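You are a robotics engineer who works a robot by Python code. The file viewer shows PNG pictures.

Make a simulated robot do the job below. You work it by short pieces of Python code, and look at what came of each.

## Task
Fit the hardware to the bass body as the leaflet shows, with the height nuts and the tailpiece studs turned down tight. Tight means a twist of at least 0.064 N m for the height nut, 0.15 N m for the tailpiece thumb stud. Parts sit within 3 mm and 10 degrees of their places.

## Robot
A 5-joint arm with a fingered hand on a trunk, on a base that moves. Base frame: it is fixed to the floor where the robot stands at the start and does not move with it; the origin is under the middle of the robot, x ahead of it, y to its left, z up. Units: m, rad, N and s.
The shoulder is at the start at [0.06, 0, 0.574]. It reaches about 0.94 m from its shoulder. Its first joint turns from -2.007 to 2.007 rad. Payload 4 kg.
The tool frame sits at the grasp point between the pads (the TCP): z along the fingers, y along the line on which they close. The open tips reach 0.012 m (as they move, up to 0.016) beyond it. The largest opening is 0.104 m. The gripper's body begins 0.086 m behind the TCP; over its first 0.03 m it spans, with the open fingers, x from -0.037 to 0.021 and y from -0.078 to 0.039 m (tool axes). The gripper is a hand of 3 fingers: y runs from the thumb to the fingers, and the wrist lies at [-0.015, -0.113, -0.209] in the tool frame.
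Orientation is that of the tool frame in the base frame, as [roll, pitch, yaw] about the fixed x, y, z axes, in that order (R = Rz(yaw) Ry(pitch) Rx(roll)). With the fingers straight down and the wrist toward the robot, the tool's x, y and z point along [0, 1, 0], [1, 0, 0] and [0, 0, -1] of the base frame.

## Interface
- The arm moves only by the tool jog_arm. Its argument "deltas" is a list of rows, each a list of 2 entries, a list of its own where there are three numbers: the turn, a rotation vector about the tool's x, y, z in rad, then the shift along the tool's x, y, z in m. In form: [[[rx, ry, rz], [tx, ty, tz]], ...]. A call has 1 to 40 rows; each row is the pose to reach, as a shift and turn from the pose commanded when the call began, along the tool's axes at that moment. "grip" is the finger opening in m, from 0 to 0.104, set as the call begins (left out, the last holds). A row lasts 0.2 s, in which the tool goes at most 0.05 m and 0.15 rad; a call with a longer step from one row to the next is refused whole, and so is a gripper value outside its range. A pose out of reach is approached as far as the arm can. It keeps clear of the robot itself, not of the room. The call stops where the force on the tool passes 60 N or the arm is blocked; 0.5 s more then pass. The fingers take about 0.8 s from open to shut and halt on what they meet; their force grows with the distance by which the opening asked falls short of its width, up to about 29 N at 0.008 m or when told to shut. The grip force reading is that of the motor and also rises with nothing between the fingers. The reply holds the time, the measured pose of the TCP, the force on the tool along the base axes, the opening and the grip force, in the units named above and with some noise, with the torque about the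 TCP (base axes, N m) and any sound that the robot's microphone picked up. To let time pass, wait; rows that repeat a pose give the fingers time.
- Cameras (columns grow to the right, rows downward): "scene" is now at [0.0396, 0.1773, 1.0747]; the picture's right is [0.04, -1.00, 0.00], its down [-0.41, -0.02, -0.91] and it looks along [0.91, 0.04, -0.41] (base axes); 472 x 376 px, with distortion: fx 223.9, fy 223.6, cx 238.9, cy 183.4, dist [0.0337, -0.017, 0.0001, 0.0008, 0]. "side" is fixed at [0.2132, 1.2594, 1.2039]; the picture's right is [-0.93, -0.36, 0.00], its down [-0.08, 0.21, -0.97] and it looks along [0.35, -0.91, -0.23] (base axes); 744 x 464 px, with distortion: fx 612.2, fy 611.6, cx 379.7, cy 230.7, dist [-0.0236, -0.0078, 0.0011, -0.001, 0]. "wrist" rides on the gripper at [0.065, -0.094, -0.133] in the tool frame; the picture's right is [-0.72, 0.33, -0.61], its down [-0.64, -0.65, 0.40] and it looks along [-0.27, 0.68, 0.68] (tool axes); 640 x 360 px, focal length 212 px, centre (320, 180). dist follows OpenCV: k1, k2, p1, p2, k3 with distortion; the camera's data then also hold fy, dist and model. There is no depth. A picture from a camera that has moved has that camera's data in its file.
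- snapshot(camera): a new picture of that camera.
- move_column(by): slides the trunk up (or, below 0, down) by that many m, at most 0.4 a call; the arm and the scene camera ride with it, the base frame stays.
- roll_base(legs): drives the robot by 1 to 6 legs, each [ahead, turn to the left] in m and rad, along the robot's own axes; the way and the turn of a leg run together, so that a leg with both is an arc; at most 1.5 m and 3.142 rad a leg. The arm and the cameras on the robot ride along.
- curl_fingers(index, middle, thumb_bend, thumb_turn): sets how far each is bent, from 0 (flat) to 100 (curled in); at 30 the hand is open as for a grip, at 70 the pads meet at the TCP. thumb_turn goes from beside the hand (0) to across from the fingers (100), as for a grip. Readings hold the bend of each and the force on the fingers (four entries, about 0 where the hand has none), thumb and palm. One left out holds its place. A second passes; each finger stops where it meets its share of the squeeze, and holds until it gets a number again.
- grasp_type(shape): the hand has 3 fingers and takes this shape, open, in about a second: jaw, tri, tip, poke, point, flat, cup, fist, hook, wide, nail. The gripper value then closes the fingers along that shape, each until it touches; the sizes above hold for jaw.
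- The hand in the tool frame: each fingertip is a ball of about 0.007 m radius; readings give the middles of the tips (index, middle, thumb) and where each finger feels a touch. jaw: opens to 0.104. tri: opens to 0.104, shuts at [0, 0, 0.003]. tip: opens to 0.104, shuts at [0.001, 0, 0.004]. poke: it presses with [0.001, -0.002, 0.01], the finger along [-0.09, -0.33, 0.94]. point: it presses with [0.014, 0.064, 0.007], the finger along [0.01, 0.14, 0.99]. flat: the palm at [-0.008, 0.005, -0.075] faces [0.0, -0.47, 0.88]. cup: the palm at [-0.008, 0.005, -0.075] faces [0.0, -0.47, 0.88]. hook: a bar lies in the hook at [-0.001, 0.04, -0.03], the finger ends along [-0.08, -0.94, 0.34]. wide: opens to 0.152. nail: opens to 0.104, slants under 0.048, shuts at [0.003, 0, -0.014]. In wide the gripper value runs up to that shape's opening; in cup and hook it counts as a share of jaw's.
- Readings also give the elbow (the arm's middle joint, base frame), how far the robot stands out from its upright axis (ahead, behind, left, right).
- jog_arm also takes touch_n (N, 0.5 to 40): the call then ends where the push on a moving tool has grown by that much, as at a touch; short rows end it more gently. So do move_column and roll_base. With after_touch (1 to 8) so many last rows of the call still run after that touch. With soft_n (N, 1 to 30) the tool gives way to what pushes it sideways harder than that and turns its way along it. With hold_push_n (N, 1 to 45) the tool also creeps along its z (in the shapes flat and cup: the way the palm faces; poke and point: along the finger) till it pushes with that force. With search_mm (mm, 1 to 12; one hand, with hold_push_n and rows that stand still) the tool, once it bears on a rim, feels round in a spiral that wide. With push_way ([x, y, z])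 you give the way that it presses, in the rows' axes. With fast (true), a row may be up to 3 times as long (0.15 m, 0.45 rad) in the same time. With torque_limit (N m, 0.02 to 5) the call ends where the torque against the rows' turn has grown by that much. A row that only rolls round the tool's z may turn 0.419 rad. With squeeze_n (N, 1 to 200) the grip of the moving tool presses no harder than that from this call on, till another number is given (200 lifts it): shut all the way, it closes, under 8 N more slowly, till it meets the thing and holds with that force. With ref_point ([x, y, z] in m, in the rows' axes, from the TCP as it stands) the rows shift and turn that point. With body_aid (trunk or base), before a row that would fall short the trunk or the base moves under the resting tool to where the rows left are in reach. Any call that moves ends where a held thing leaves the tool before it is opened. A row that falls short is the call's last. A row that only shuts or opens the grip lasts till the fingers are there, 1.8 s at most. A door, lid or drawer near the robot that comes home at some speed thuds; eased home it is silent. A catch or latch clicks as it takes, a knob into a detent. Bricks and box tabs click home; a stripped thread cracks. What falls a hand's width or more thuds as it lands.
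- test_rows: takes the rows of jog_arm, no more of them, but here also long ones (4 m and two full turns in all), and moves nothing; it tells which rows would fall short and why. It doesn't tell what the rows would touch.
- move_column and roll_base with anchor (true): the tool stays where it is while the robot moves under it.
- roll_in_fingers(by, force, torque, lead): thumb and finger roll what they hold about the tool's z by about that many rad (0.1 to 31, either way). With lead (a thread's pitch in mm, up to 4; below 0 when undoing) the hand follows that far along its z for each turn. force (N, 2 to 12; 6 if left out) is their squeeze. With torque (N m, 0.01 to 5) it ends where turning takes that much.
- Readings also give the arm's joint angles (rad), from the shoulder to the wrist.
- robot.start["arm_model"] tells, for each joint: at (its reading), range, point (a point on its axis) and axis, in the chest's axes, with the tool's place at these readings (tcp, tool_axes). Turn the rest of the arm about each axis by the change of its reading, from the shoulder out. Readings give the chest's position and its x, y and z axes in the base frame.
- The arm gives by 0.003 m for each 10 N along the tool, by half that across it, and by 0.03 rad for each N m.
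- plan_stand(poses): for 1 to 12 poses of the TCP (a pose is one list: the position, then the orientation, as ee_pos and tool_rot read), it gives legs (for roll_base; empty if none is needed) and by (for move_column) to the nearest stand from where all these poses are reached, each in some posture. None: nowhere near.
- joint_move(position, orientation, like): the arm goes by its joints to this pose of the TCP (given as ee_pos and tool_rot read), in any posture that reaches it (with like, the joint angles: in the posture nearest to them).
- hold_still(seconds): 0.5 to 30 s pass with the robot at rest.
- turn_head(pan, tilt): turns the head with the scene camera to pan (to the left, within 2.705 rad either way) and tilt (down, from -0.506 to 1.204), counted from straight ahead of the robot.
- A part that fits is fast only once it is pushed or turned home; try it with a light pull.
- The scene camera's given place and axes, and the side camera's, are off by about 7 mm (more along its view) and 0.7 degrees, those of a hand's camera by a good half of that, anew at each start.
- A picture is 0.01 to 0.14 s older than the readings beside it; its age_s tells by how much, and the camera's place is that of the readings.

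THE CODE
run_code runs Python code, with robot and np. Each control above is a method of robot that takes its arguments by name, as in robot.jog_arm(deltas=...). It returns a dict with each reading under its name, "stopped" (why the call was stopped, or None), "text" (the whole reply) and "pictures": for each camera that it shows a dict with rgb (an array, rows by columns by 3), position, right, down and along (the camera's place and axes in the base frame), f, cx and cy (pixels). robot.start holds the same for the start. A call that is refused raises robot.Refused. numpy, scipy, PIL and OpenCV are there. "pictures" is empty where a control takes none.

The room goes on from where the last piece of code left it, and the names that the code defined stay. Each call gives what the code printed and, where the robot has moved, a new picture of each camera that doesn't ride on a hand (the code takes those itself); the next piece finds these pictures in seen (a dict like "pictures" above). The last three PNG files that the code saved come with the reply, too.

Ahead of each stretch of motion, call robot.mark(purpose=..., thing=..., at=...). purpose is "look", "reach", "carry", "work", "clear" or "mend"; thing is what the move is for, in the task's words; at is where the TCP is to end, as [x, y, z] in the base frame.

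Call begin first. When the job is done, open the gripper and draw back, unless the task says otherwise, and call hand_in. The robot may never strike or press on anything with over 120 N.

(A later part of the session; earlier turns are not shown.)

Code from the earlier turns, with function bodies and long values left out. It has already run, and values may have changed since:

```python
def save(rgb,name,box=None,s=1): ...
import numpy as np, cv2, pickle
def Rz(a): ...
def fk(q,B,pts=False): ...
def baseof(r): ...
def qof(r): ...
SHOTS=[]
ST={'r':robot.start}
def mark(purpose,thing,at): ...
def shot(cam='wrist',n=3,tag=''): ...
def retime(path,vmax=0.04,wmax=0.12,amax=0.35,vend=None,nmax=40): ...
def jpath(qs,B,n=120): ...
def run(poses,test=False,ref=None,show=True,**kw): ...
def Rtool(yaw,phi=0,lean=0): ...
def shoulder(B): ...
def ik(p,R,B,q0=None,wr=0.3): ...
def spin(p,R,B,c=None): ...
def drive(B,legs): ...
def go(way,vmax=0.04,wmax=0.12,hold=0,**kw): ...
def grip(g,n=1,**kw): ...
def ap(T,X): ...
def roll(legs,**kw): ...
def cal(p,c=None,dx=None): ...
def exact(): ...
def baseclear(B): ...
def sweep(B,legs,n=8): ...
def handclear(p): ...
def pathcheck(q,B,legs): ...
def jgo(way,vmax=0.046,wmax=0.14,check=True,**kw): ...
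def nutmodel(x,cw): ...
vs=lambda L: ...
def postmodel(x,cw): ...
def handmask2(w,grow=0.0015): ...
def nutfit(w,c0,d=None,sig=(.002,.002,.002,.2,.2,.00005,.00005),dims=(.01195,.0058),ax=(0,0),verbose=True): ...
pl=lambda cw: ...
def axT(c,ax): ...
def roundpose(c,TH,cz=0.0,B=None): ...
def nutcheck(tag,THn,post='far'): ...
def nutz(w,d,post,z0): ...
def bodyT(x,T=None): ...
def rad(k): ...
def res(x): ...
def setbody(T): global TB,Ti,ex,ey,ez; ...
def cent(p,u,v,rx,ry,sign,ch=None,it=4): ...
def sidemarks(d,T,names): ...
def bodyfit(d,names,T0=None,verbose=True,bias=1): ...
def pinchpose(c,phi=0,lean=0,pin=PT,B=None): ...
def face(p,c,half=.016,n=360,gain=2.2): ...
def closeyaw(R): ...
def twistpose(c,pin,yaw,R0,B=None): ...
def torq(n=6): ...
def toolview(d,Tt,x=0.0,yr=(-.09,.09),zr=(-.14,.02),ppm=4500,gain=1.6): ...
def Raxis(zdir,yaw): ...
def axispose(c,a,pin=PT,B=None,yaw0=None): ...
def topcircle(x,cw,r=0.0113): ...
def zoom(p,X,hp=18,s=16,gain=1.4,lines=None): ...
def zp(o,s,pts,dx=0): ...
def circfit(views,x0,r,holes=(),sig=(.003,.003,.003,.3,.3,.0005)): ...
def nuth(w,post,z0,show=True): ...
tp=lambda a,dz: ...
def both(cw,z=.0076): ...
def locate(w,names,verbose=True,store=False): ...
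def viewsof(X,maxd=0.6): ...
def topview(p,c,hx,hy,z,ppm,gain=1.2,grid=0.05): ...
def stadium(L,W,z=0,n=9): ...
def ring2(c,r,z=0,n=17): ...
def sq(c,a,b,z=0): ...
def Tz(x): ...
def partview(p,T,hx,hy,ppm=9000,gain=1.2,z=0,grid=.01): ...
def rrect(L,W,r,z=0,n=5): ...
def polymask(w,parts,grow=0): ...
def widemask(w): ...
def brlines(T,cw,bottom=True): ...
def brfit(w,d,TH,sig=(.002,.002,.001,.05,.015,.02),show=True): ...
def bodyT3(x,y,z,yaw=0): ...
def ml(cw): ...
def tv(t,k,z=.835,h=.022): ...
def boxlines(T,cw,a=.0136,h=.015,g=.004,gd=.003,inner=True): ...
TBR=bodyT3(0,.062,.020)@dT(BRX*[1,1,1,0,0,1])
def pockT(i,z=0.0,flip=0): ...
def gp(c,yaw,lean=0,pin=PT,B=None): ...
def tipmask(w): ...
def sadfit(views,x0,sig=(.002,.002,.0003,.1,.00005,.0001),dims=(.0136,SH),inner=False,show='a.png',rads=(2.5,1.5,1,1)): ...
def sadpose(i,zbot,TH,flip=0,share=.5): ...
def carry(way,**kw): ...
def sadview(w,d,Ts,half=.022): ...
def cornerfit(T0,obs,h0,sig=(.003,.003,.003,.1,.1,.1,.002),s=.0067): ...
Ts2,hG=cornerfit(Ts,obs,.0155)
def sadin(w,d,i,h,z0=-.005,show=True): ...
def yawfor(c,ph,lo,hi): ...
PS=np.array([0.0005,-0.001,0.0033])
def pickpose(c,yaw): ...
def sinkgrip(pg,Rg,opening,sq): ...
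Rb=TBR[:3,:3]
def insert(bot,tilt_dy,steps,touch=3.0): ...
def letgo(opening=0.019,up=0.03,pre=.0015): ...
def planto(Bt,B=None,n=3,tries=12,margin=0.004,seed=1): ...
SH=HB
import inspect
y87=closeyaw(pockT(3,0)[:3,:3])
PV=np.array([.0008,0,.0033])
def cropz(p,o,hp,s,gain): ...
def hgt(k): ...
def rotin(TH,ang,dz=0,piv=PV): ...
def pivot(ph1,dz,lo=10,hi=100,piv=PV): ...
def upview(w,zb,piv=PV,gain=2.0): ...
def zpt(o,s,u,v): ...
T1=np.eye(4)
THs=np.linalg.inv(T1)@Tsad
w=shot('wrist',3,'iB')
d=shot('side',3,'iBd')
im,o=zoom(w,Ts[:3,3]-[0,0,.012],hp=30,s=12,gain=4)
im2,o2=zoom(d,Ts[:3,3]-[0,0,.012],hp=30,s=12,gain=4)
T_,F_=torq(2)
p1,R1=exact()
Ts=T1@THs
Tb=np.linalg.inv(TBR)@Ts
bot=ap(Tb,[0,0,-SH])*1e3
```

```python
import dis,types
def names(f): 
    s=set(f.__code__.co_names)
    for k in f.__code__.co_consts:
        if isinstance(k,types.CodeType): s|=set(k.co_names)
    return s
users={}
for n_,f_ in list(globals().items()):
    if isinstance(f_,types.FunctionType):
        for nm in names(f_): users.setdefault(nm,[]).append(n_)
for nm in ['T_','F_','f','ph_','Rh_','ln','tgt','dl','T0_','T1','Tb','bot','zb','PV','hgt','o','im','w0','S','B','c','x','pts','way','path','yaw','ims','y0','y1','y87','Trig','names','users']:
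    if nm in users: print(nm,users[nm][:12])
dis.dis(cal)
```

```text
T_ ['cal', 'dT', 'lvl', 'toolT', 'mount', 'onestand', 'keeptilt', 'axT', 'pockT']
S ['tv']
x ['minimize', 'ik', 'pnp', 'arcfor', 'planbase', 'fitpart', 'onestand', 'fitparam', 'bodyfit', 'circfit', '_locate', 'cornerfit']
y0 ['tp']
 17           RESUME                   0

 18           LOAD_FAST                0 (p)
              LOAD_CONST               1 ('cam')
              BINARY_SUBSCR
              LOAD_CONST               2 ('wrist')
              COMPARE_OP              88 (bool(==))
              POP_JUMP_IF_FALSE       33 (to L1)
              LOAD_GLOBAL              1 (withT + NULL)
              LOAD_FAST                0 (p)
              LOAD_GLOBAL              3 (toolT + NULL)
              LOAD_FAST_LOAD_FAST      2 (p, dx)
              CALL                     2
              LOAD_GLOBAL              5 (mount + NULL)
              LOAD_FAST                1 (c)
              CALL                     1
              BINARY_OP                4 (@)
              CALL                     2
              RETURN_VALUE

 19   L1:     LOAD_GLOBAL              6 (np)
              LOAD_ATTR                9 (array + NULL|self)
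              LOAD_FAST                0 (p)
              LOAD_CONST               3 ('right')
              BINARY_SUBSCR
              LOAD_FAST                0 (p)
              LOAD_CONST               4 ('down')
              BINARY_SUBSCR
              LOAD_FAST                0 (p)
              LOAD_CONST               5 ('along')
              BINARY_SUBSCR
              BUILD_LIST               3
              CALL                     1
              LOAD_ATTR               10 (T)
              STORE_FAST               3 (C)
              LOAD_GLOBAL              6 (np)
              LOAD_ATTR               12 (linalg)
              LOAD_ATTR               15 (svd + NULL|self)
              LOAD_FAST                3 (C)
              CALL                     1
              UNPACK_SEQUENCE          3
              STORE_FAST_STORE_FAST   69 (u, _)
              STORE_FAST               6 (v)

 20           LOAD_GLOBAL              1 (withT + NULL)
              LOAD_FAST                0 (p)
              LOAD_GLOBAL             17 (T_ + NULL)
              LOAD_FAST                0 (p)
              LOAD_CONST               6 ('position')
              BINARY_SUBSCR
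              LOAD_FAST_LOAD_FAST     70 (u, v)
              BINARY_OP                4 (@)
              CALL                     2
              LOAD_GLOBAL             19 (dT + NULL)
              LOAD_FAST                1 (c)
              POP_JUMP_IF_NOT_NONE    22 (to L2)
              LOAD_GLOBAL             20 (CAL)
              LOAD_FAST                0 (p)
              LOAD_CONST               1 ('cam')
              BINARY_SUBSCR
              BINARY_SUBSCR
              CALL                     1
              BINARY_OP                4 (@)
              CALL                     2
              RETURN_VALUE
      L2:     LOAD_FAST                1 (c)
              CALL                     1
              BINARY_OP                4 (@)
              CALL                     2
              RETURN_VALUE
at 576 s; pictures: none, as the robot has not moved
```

```python
def T_(p,R):
    T=np.eye(4);T[:3,:3]=R;T[:3,3]=p;return T
FUNCS={n_:f_ for n_,f_ in globals().items() if isinstance(f_,types.FunctionType)}
def guard():
    for n_,f_ in FUNCS.items():
        if not callable(globals().get(n_)) and len(n_)>1: globals()[n_]=f_;print('restored',n_)
print(sorted(FUNCS))
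sadin(w,d,3,SH,z0=-.006)
```

```text
['BA', 'RT', 'Raxis', 'Rbridge', 'Rphifree', 'Rtool', 'Rv', 'Ryawfree', 'Rz', 'T_', 'Tz', '_locate', '_mk', 'addblob', 'ap', 'arcfor', 'avgshot', 'axT', 'axispose', 'ball', 'baseclear', 'baseof', 'blob', 'bodyT', 'bodyT3', 'bodyfit', 'bodyframe', 'both', 'boxedges', 'boxl', 'boxlines', 'brentq', 'brfit', 'brief', 'brlines', 'cal', 'camat', 'campart', 'campose', 'carry', 'cent', 'circ3', 'circfit', 'closeyaw', 'cornerfit', 'crops', 'cropz', 'cur', 'cyl', 'dT', 'disc', 'drawobs', 'drive', 'edgepts', 'eul', 'exact', 'face', 'fetch', 'fitparam', 'fitpart', 'fk', 'fk_chest', 'fn', 'fuse', 'go', 'gp', 'gray', 'grip', 'grippose', 'handclear', 'handmask', 'handmask2', 'hgt', 'ik', 'inbody', 'insert', 'jgo', 'jpath', 'keeptilt', 'leafrect', 'least_squares', 'legcost', 'letgo', 'locate', 'lookcost', 'lvl', 'map_coordinates', 'mark', 'match', 'minimize', 'ml', 'mount', 'names', 'nutcheck', 'nutfit', 'nuth', 'nutmodel', 'nutz', 'okvis', 'onestand', 'onz', 'ortho', 'over', 'partview', 'patch', 'pathcheck', 'pickpose', 'pickupfit', 'pinchpose', 'pivot', 'pl', 'placepose', 'planbase', 'planeerr', 'planeview', 'planto', 'pnp', 'pockT', 'polefit', 'polymask', 'postmodel', 'proj', 'px', 'qof', 'rad', 'ray', 'rect', 'rel', 'res', 'retime', 'ring2', 'ringcheck', 'ringfit', 'ringlines', 'ringmodel', 'roll', 'rotin', 'roundpose', 'rows_from', 'rrect', 'run', 'rv', 'sa', 'sadfit', 'sadin', 'sadpose', 'sadview', 'save', 'sb', 'setbody', 'shot', 'shoulder', 'sidemarks', 'sinkgrip', 'solve1', 'spin', 'sq', 'stadium', 'standinfo', 'sweep', 'swing', 'tabledist', 'tabx', 'tipmask', 'tips', 'toolT', 'toolcam', 'toolfor', 'toolof', 'toolview', 'top', 'topcircle', 'topview', 'torq', 'tp', 'tpath', 'tri', 'tv', 'twistpose', 'upd', 'upview', 'viewsof', 'vis', 'vs', 'widemask',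 'withT', 'yawfor', 'ypr', 'zoom', 'zp', 'zpt']
   n 128 med px 0.35 x [ 0.21 -0.22 -0.51 20.48 25.7   4.95] +- [ 0.17  0.12  0.13 15.07 12.18 16.85]
   top above bridge 9.8
at 576 s; pictures: a.png
```

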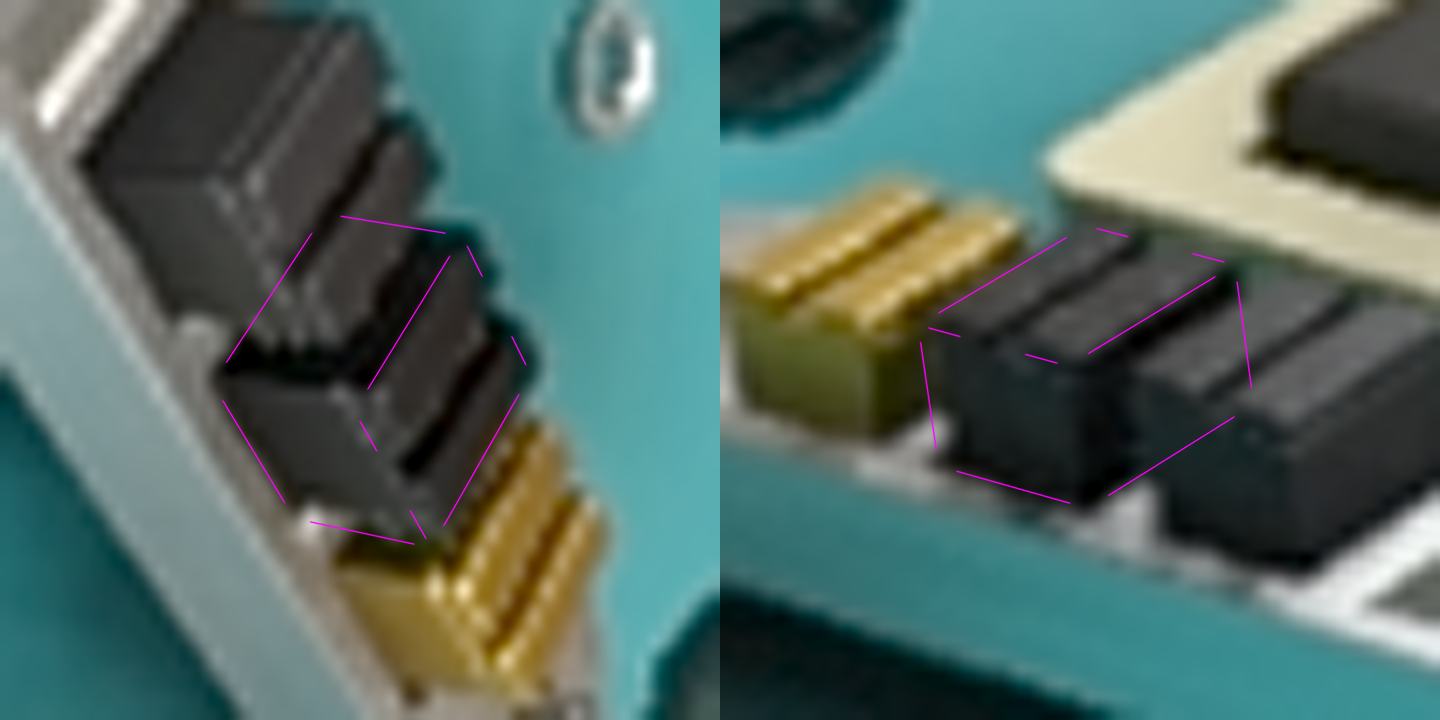

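```python
B=baseof(ST['r']);print(B)
legs=[[0,-0.83]]
B2=drive(B,legs);print(B2,[round(baseclear(b),3) for b in sweep(B,legs)])
cC=np.array([0.576,-0.109,0.8203+.0125]);yC=np.radians(-58.5)
p,R,ph=twistpose(cC,PS,yC,Rtool(yC),B2);print(np.degrees(ph),ik(p,R,B2))
cP1=pockT(1,hG-.003-.002)[:3,3]
p_,R_,ph=twistpose(cP1,PS,y87,Rtool(y87),B2);print(np.degrees(ph),ik(p_,R_,B2))
s2=shoulder(B2);u=(cC[:2]-s2)/np.linalg.norm(cC[:2]-s2);print(s2,np.linalg.norm(cC[:2]-s2))
ph_=np.r_[cC[:2]-u*.06,.915];pp,RR,_=twistpose(ph_,PS,yC,Rtool(yC),B2);qh=ik(pp,RR,B2)[0];print(qh,pathcheck(qh,B,legs))
print(fk(qh,B))
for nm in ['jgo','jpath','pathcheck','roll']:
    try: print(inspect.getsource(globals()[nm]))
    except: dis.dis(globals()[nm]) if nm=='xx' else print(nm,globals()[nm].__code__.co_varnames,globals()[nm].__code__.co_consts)
```

```text
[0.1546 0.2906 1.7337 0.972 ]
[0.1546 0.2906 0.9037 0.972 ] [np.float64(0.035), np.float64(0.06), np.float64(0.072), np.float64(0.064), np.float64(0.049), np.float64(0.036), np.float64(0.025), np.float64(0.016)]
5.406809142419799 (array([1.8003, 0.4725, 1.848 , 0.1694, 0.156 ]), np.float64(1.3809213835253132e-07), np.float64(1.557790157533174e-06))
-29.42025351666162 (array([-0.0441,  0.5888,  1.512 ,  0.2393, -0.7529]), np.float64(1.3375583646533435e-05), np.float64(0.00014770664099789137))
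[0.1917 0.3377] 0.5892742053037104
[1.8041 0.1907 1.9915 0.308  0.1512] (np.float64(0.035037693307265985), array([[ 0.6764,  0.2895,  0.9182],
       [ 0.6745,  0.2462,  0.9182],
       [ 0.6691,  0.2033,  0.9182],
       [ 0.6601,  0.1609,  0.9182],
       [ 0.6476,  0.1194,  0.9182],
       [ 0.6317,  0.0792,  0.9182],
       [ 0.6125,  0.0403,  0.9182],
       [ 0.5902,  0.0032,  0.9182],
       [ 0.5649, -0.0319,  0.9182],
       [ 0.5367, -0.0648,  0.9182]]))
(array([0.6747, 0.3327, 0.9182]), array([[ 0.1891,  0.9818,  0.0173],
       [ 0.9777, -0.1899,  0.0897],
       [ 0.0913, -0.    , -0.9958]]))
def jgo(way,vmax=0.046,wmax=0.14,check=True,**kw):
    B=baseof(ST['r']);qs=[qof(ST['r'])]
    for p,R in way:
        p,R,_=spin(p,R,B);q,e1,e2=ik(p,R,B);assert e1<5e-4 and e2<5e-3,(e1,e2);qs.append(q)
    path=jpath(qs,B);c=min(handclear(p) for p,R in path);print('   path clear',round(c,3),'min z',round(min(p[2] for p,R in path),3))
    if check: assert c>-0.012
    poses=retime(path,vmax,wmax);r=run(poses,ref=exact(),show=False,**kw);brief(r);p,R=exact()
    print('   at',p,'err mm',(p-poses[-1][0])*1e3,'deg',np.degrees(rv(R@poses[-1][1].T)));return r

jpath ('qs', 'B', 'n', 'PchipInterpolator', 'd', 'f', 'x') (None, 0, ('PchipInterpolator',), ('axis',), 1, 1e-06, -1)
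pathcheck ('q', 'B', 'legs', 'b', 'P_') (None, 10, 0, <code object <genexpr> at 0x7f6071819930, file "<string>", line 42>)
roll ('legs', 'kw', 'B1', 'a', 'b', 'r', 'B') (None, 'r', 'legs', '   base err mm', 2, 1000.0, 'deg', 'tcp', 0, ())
at 576 s; pictures: none, as the robot has not moved
```

```python
pA,RA=fk(qh,B)
mark('reach','gold saddle',cC)
p0,R0=exact()
r=jgo([(pA,RA)],grip=.028)
r=roll(legs)
w=shot('wrist',3,'gC1');d=shot('side',3,'gC1d')
save(w['rgb'],'a.png',s=2)
```

```text
path clear 0.039 min z 0.918
t 579.3 F [0.5, 0.5, 0.4] T [-0.01, 0.03, -0.01] gap 0.0271 gf 0.0 ff [0.0, 0.0, 0.0, 0.0, 0.0] q [1.805 0.202 1.977 0.307 0.147] B [0.1546 0.2905 1.7337 0.972 ]
   at [0.6794 0.3325 0.9173] err mm [ 4.6781 -0.2753 -0.9272] deg [-0.1221 -0.1922  0.1376]
t 581.7 F [-0.7, 0.2, 0.0] T [0.02, -0.02, 0.03] gap 0.0271 gf 0.1 ff [0.0, 0.1, 0.0, 0.0, 0.0] q [1.805 0.204 1.976 0.307 0.147] B [0.1545 0.2905 0.903  0.972 ]
   base err mm [-0.1  0. ] deg -0.04214557251633015 tcp [ 0.5394 -0.0687  0.9169]
at 582 s; pictures: scene, side, a.png
```

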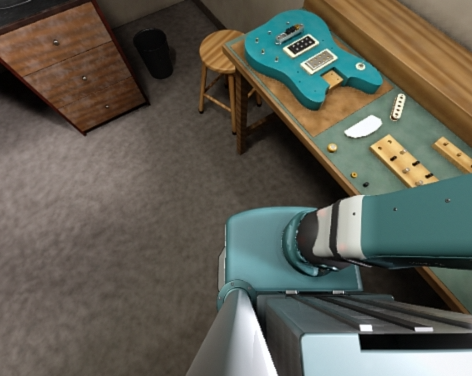

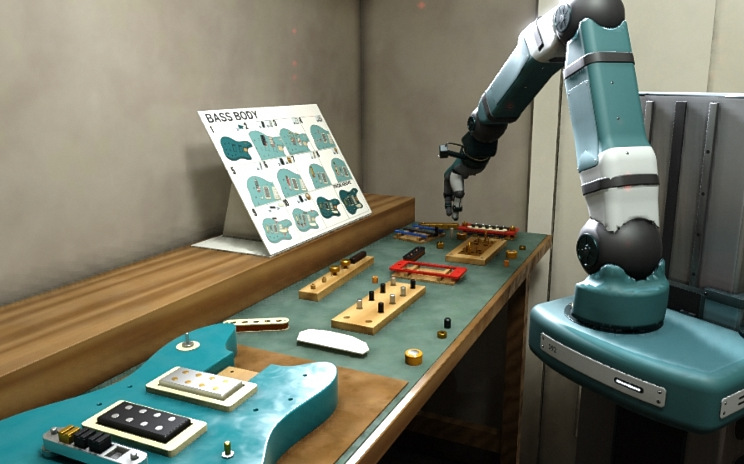

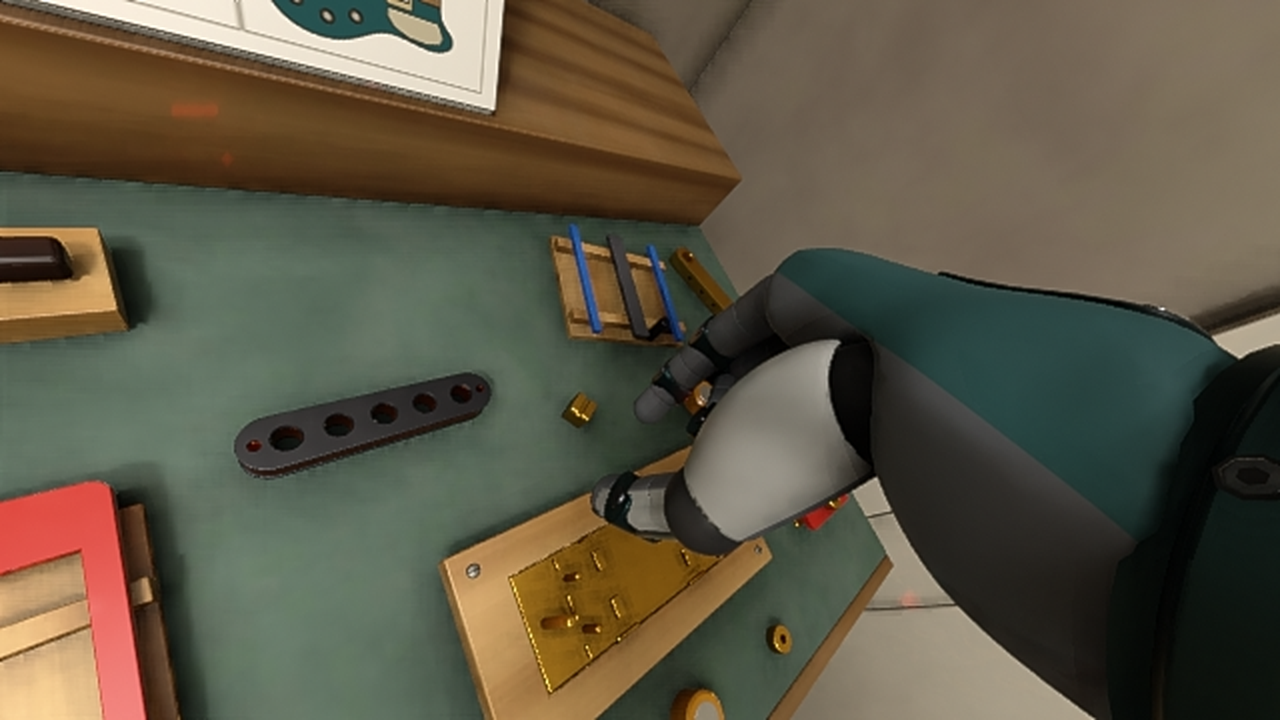

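```python
guard()
S={s['tag']:s for s in SHOTS}
x=sadfit([w],np.array([.576,-.109,.8203+hG,np.radians(31.5)]),dims=(.0136,hG),sig=(.003,.003,.0003,.1,.00005,.0001))
print(x)
save(topview(cal(w),np.array([.58,-.17]),.19,.24,.8203,2400),'b.png')
print([k for k in S][-60:])
```

```text
n 76 med px 0.08 x [ 578.37 -111.5   834.76  554.74   13.59   14.44] +- [ 0.12  0.25  0.3  20.78  0.05  0.1 ]
   groove yaw 121.8
[ 0.5784 -0.1115  0.8348  0.5547  0.0136  0.0144]
['br5', 'br6', 'br7', 'br8', 'side_br8', 'br9', 'side_br9', 'br10', 'side_br10', 'br11', 'side_br11', 'side_br11b', 'br12', 'side_br12', 'sd1', 'sd2', 'sd3', 'sd4', 'side_sd4', 'sd5', 'side_sd5', 'sd6', 'side_sd6', 'sd7', 'side_sd7', 'sd8', 'side_sd8', 'sa1', 'side_sa1', 'sa2', 'side_sa2', 'sa3', 'side_sa3', 'sa4', 'side_sa4', 'sa5', 'side_sa5', 'sa6', 'side_sa6', 'sb1', 'sb2', 'sb3', 'side_sb3', 'c0w', 'c0d', 'pvB', 'pvBd', 'pvB2', 'pvB3', 'pvB4', 'pvB5', 'pvB6', 'hB', 'hBd', 'iB', 'iBd', 'lB', 'lBd', 'gC1', 'gC1d']
at 582 s; pictures: a.png, b.png
```

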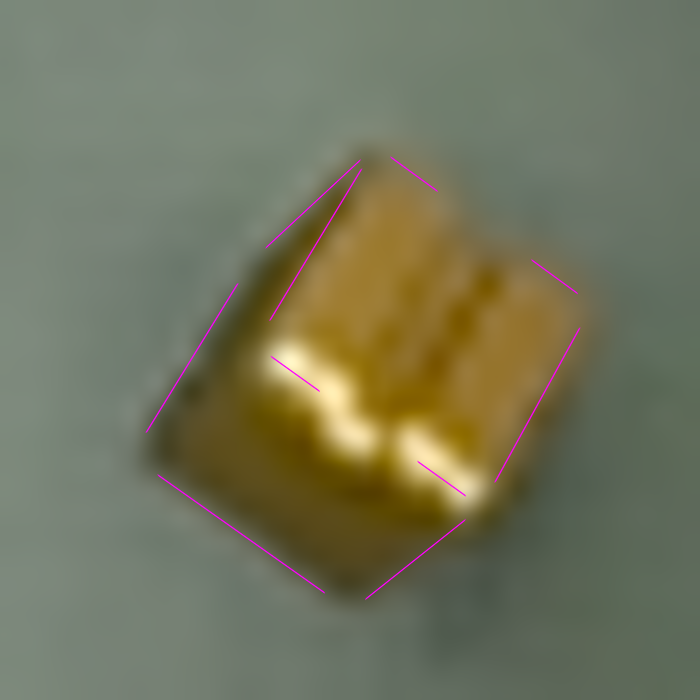

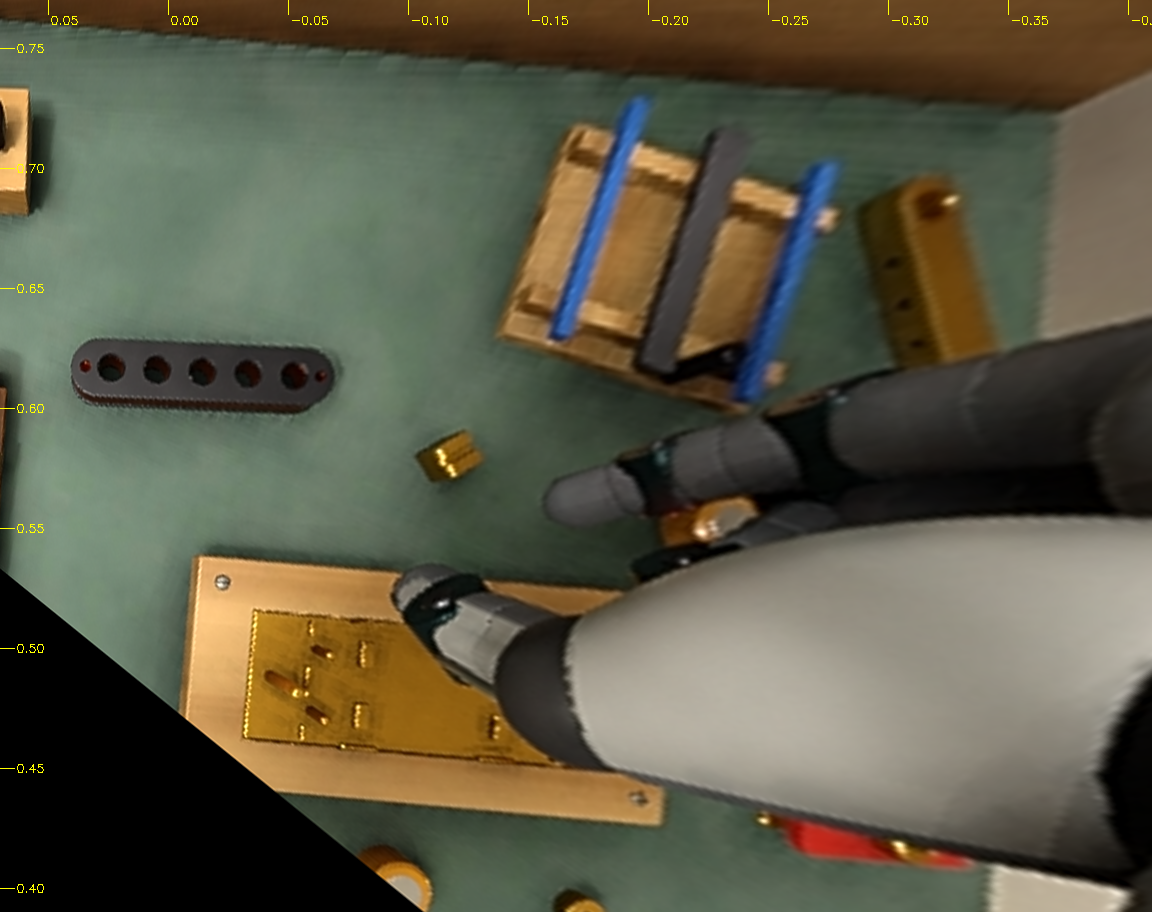

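```python
xC=x.copy();yC=xC[3]+np.pi/2-np.pi
cC=np.r_[xC[:2],.8203+.0135]
ph_,Rh_=pickpose(cC+[0,0,.022],yC)
mark('reach','gold saddle',cC)
p0,R0=exact()
r=go([(np.r_[(p0[:2]*.3+ph_[:2]*.7),ph_[2]+.025],Rh_),(ph_,Rh_)],vmax=.03,grip=.026)
w2=shot('wrist',3,'gC2')
x2=sadfit([w2],xC[:4],dims=(.0136,hG),sig=(.003,.003,.0001,.1,.00005,.0001));print(x2)
x3=sadfit([w,w2],xC[:4],dims=(.0136,hG),sig=(.003,.003,.002,.1,.00005,.0001));print(x3)
save(w2['rgb'],'b.png',s=2)
```

```text
t 583.3 F [-0.6, 0.4, -0.2] T [-0.05, 0.01, -0.02] gap 0.0262 gf 0.0 ff [0.0, 0.0, 0.1, 0.0, 0.0] q [1.799 0.443 1.817 0.23  0.15 ] B [0.1546 0.2904 0.9033 0.972 ]
   at [ 0.579  -0.1127  0.8589] err mm [ 0.8191  0.0637 -0.1476] deg [-0.0658 -0.0192  0.0163]
   n 46 med px 0.08 x [ 578.69 -111.42  834.75  560.1    13.59   14.45] +- [ 0.1   0.15  0.1  24.92  0.05  0.1 ]
   groove yaw 122.1
[ 0.5787 -0.1114  0.8348  0.5601  0.0136  0.0144]
   n 122 med px 0.11 x [ 578.73 -112.6   832.92  565.73   13.61   14.46] +- [ 0.11  0.49  0.79 16.39  0.05  0.1 ]
   groove yaw 122.4
[ 0.5787 -0.1126  0.8329  0.5657  0.0136  0.0145]
at 583 s; pictures: scene, side, a.png, b.png
```

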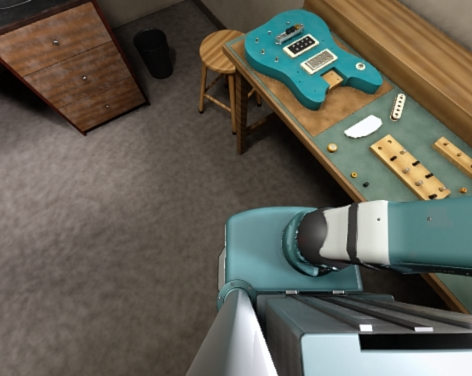

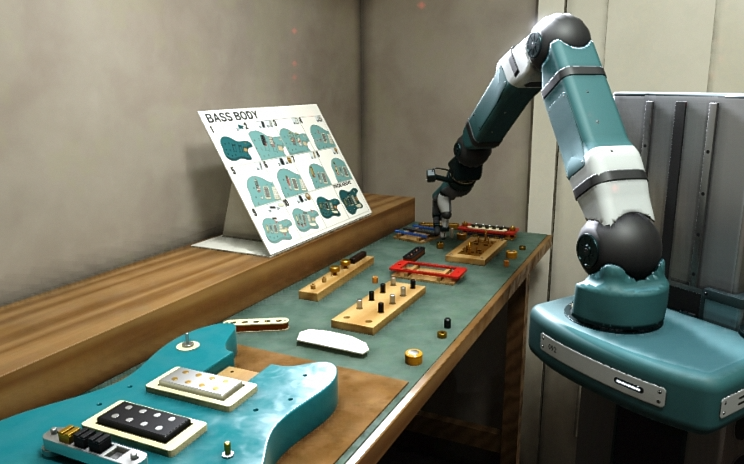

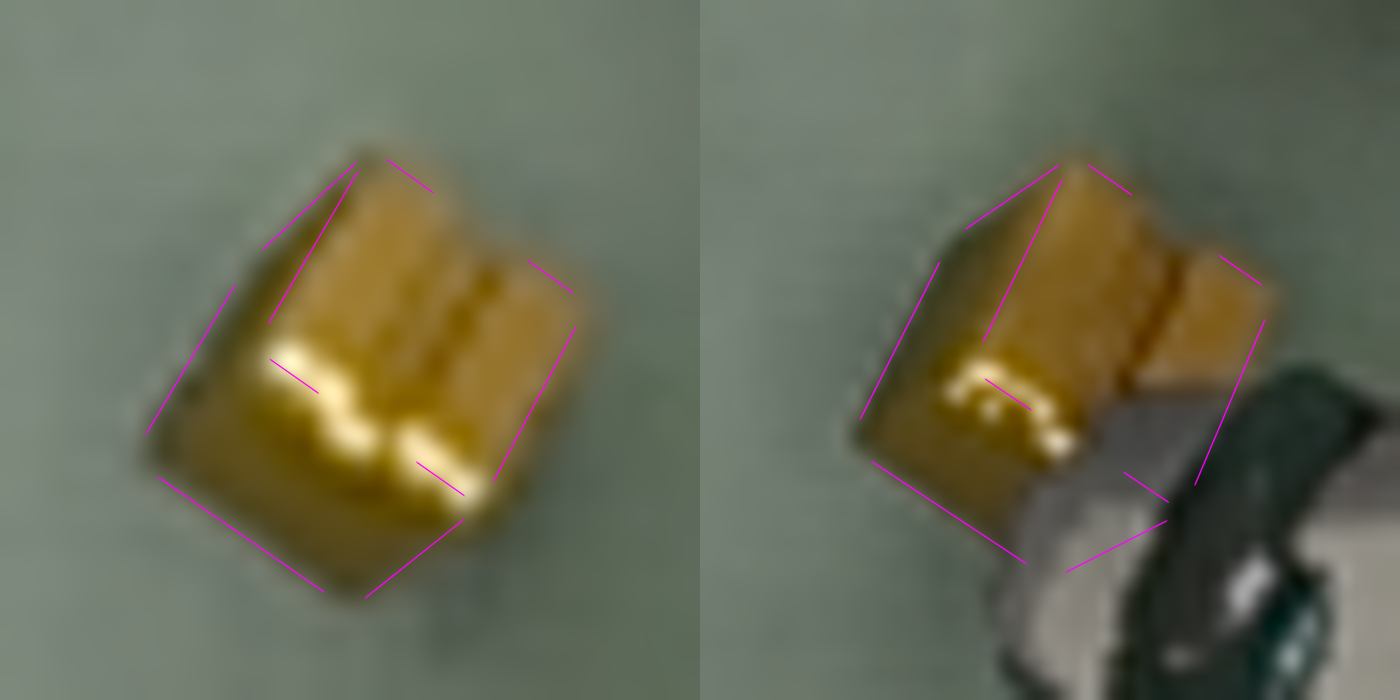

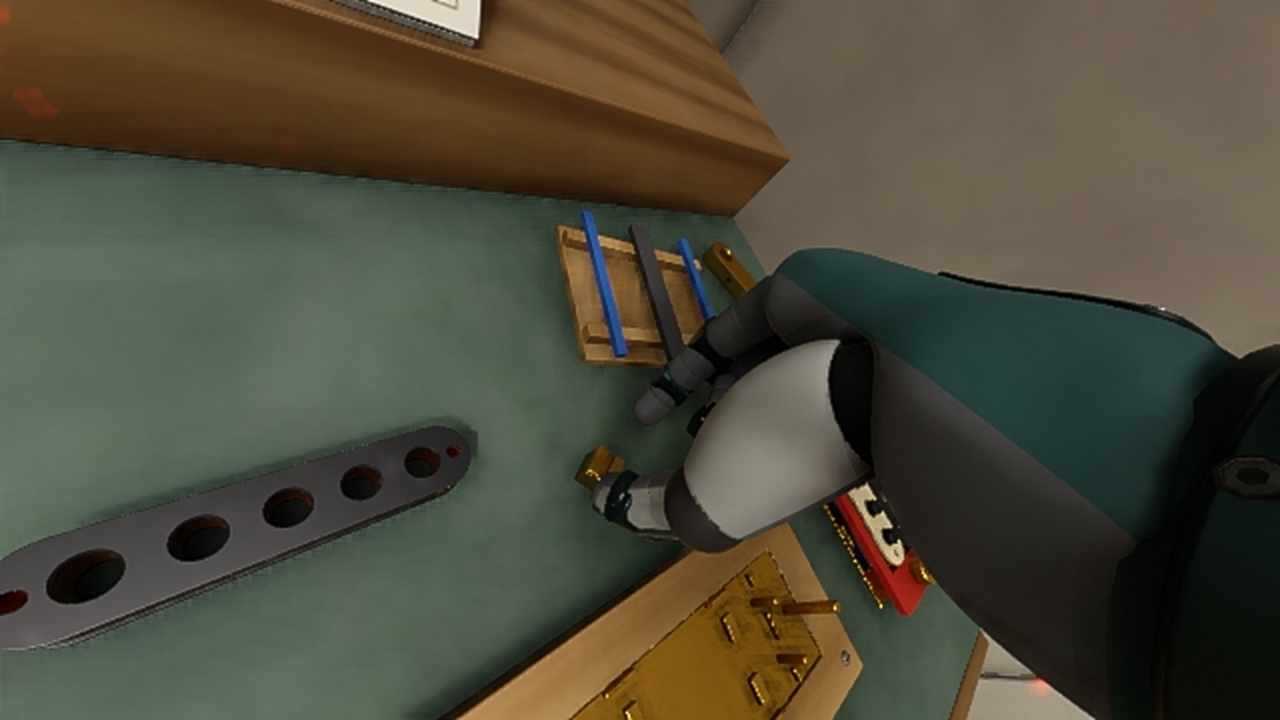

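```python
yC=np.radians(122.2-180);cC=np.array([.5787,-.1116,.8203+.0133])
pg,Rg=pickpose(cC,yC)
r=sinkgrip(pg,Rg,.021,1.4)
p1,R1=exact();c1=p1+R1@PV;print(c1,(c1[2]-.8203)*1e3)
w=shot('wrist',3,'gC3')
SH_=SH;SH=hG
Tsad,o=upview(w,.8203,gain=1.6)
```

```text
t 584.5 F [0.0, -0.2, 0.0] T [0.0, 0.01, 0.0] gap 0.0206 gf 0.1 ff [0.0, 0.0, 0.0, 0.0, 0.0] q [1.799 0.478 1.833 0.182 0.143] B [0.1545 0.2905 0.9033 0.972 ]
   err mm [-1.1705  1.0633  1.2554] rot deg [ 0.0209 -0.0969 -0.1746]
t 585.8 F [-0.1, -0.6, 0.1] T [0.02, 0.0, -0.02] gap 0.0146 gf 1.4 ff [0.8, 0.0, 0.0, 0.1, 0.7] q [1.801 0.478 1.833 0.182 0.143] B [0.1545 0.2905 0.9033 0.972 ]
   >> mean force: [0.02, 0.05, 0.04] | touch: [[-0.0003, 0.0072, 0.0035], -, [0.0003, -0.0074, 0.0032]]
   tips [[-0.0003, 0.0128, 0.0043], [-0.0083, -0.0044, -0.0488], [0.0, -0.0136, 0.0028]] ff [0.8, 0.0, 0.0, 0.1, 0.7, 0.0]
[ 0.5786 -0.1123  0.8336] 13.297462042571983
at 586 s; pictures: scene, side, a.png
```

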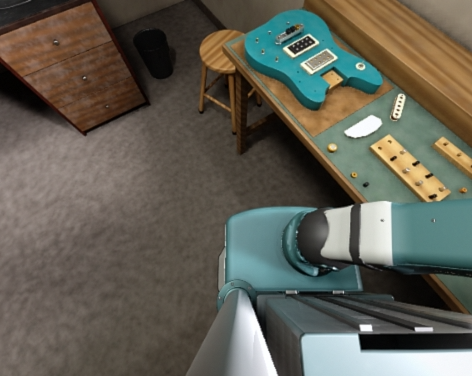

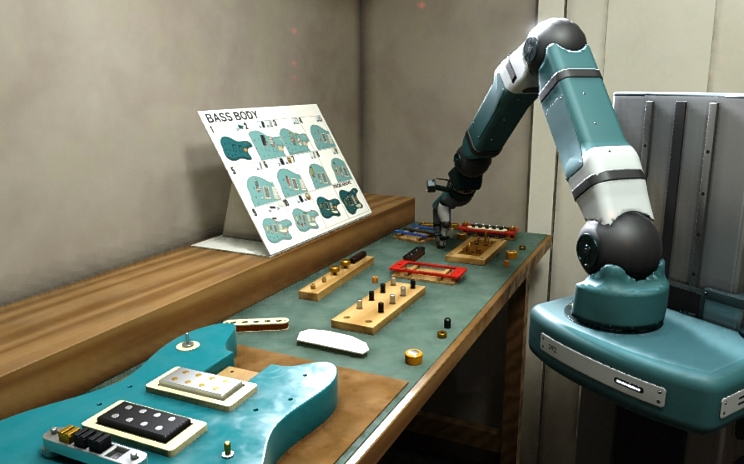

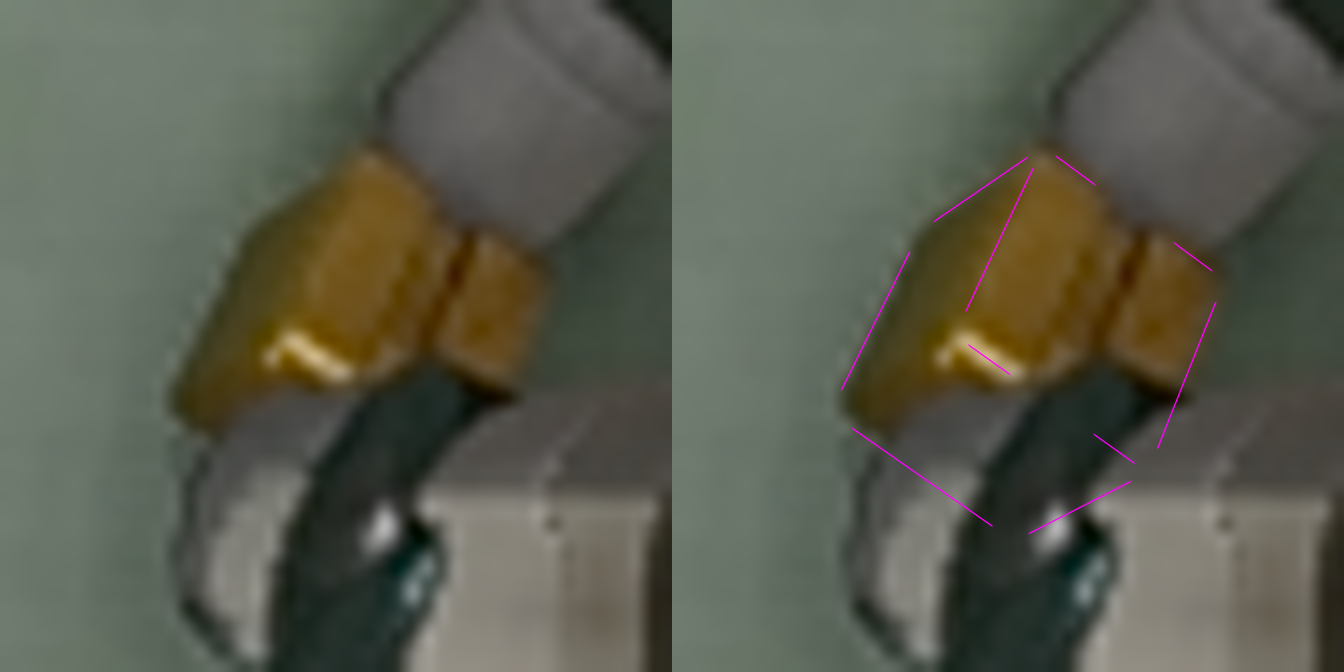

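```python
def pivot(ph1,dz,lo=10,hi=100,piv=PV,pw=.6):
    p0,R0=exact();c=p0+R0@piv
    y0=closeyaw(R0);y1=yawfor(c,np.radians(ph1),np.radians(lo),np.radians(hi))
    path=[twistpose(c-[0,0,dz*k**pw],piv,y0+(y1-y0)*k,R0)[:2] for k in np.linspace(0,1,60)]
    poses=retime(path,vmax=.03,wmax=.11)
    return poses,(p0,R0)
poses,ref=pivot(-29.5,.0017,lo=-60,hi=-5,piv=np.array([.0003,0,.0035]))
mark('work','gold saddle',poses[-1][0])
r=run(poses,ref=ref,squeeze_n=1.7)
p1,R1=exact();c1=p1+R1@PV;print(c1,(c1[2]-.8203)*1e3)
w=shot('wrist',3,'gC4');Tsad,o=upview(w,.8203,gain=1.6)
save(w['rgb'],'b.png',s=2)
```

```text
t 588.6 F [-0.4, 0.0, 0.8] T [-0.02, -0.02, 0.01] gap 0.0118 gf 1.7 ff [1.5, 0.1, 0.0, 0.0, 1.6] q [ 1.74   0.45   1.946 -0.052 -0.761] B [0.1546 0.2904 0.9033 0.972 ]
   >> touch: [[0.0012, 0.0077, 0.0034], -, [0.0006, -0.0064, 0.0022]]
   err mm [-0.1622 -0.266   0.1502] rot deg [-0.0002  0.2276  0.1052]
[ 0.578  -0.1124  0.8325] 12.236622495304106
at 589 s; pictures: scene, side, a.png, b.png
```

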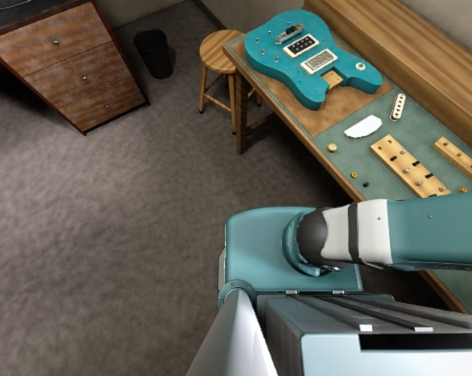

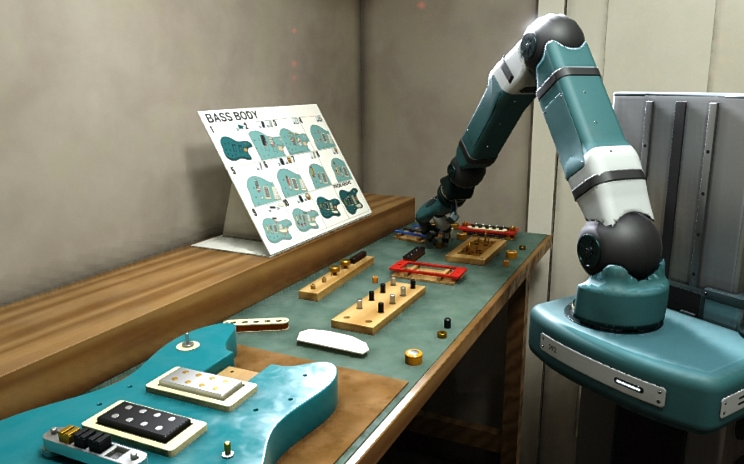

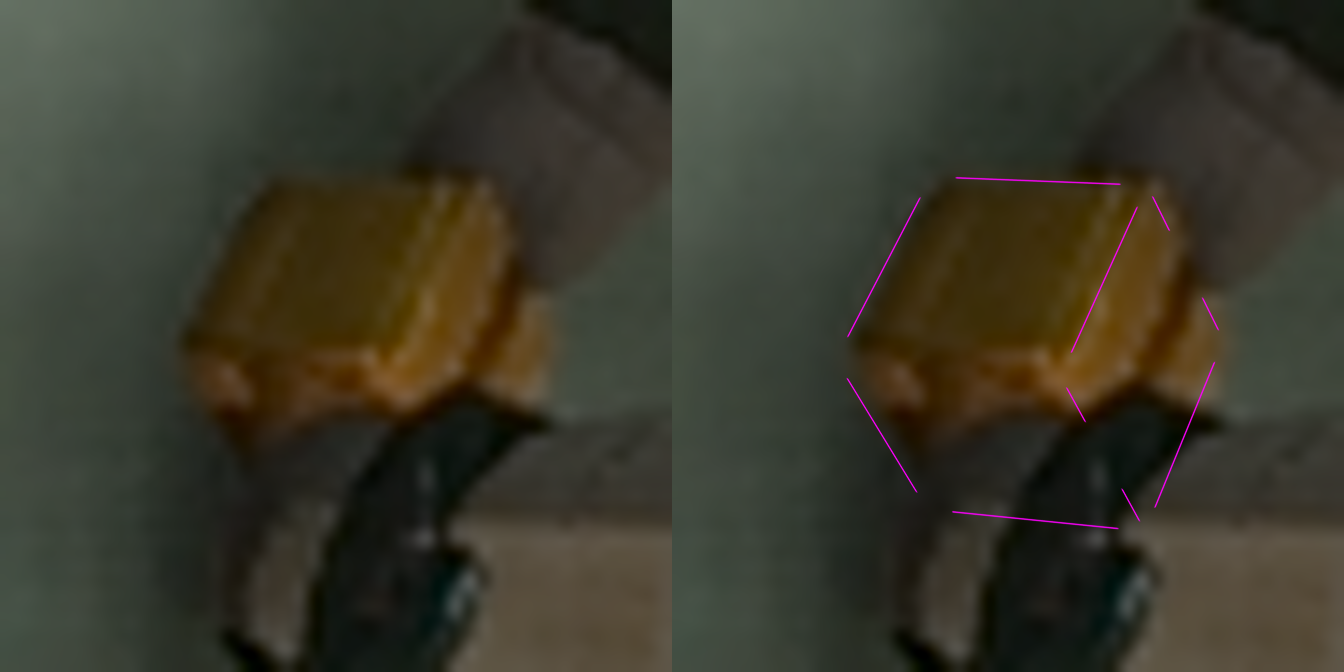

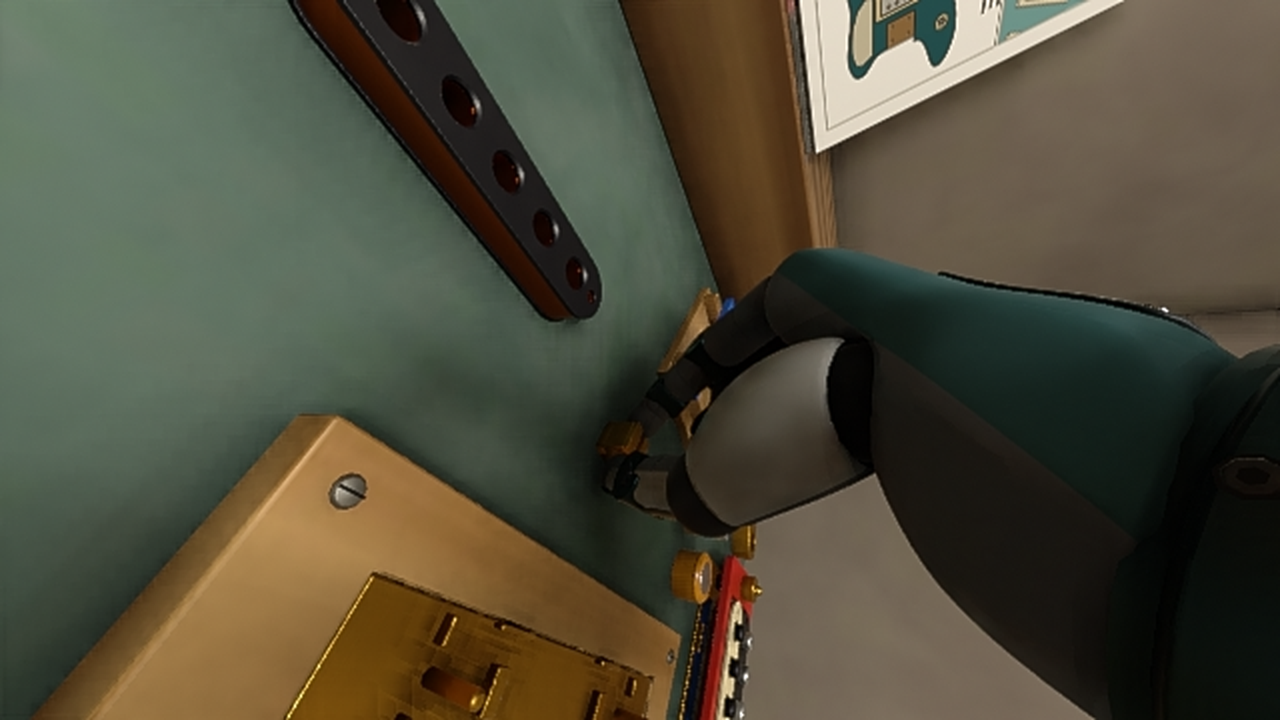

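```python
r=grip(0,n=1,squeeze_n=5)
p1,R1=exact();c1=p1+R1@PV
Tsad=Tz([c1[0],c1[1],.8203+hG,closeyaw(R1)-np.pi/2]);Tsad[:3,3]+=Tsad[:3,:3]@[.0003,-.0002,0]
THs=np.linalg.inv(T_(p1,R1))@Tsad;print(THs.round(4))
ph_,Rh_=sadpose(1,.014,THs,0)
B=baseof(ST['r']);s2=shoulder(B)
def polar(a,r_,z): return np.r_[s2+r_*np.array([np.cos(np.radians(a)),np.sin(np.radians(a))]),z]
def keepR(p,Rref,pref): return Rz(np.arctan2(*(p[:2]-s2)[::-1])-np.arctan2(*(pref[:2]-s2)[::-1]))@Rref
m0=p1+[-.003,.003,.04];m1=polar(-25,.50,.925);m2=polar(20,.52,.935);m3=ph_+[-.012,-.03,.014]
way=[(m0,R1),(m1,keepR(m1,R1,p1)),(m2,keepR(m2,R1,p1)),(m3,keepR(m3,Rh_,ph_)),(ph_,Rh_)]
qs=[qof(ST['r'])]+[ik(*spin(p,R,B)[:2],B)[0] for p,R in way]
pp=jpath(qs,B);print(np.array([p for p,R in pp[::8]]).round(3),min(handclear(p) for p,R in pp))
```

```text
t 589.2 F [0.6, 1.1, -0.3] T [-0.02, 0.01, 0.0] gap 0.0121 gf 4.3 ff [4.2, 0.0, 0.0, 0.1, 4.1] q [ 1.74   0.45   1.946 -0.052 -0.759] B [0.1545 0.2905 0.9033 0.972 ]
   >> mean force: [0.19, 0.29, 0.17] | touch: [[0.001, 0.0074, 0.0043], -, [0.0, -0.0068, 0.0027]]
   tips [[0.0015, 0.012, 0.0032], [-0.0081, -0.0048, -0.0527], [0.0, -0.0122, 0.0025]] ff [4.2, 0.0, 0.0, 0.1, 4.1, 0.0]
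[[-0.8701 -0.0027 -0.4928 -0.0005]
 [ 0.      1.     -0.0054 -0.0002]
 [ 0.4928 -0.0047 -0.8701  0.0016]
 [ 0.      0.      0.      1.    ]]
   tilt 0.11 yaw 0.12 deg left
[[ 0.579 -0.111  0.836]
 [ 0.577 -0.106  0.889]
 [ 0.595 -0.057  0.921]
 [ 0.618  0.028  0.929]
 [ 0.639  0.111  0.926]
 [ 0.666  0.182  0.924]
 [ 0.688  0.266  0.926]
 [ 0.698  0.358  0.928]
 [ 0.693  0.446  0.932]
 [ 0.679  0.522  0.935]
 [ 0.661  0.597  0.939]
 [ 0.64   0.677  0.94 ]
 [ 0.615  0.754  0.939]
 [ 0.596  0.818  0.935]
 [ 0.593  0.861  0.927]] 0.020065104798241015
at 589 s; pictures: scene, side
```

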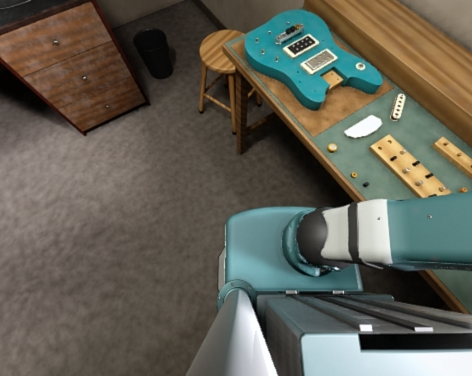

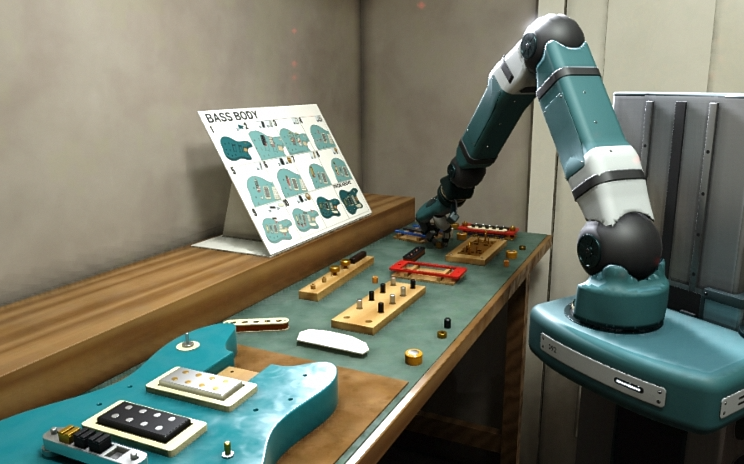

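```python
mark('carry','gold saddle',ph_)
r=jgo(way)
w=shot('wrist',3,'hC');d=shot('side',3,'hCd')
p1,R1=exact();Ts=T_(p1,R1)@THs
sadview(w,d,Ts)
```

```text
path clear 0.02 min z 0.836
t 595.1 F [0.7, 0.2, -1.1] T [0.02, 0.0, 0.0] gap 0.0121 gf 5.2 ff [3.9, 0.0, 0.1, 0.0, 4.0] q [-0.045  0.571  1.494  0.279 -0.761] B [0.1543 0.2905 0.9033 0.972 ]
   >> touch: [[0.0009, 0.0082, 0.0039], -, [-0.0001, -0.006, 0.0029]]
   at [0.6041 0.888  0.9112] err mm [ 0.0637 -0.2643 -2.627 ] deg [-0.107  -0.1515  0.1849]
saddle bottom in bridge [-28.4  -0.3  11.4] ypr [ 0.3 -0.1 -0. ]
at 595 s; pictures: scene, side, a.png
```

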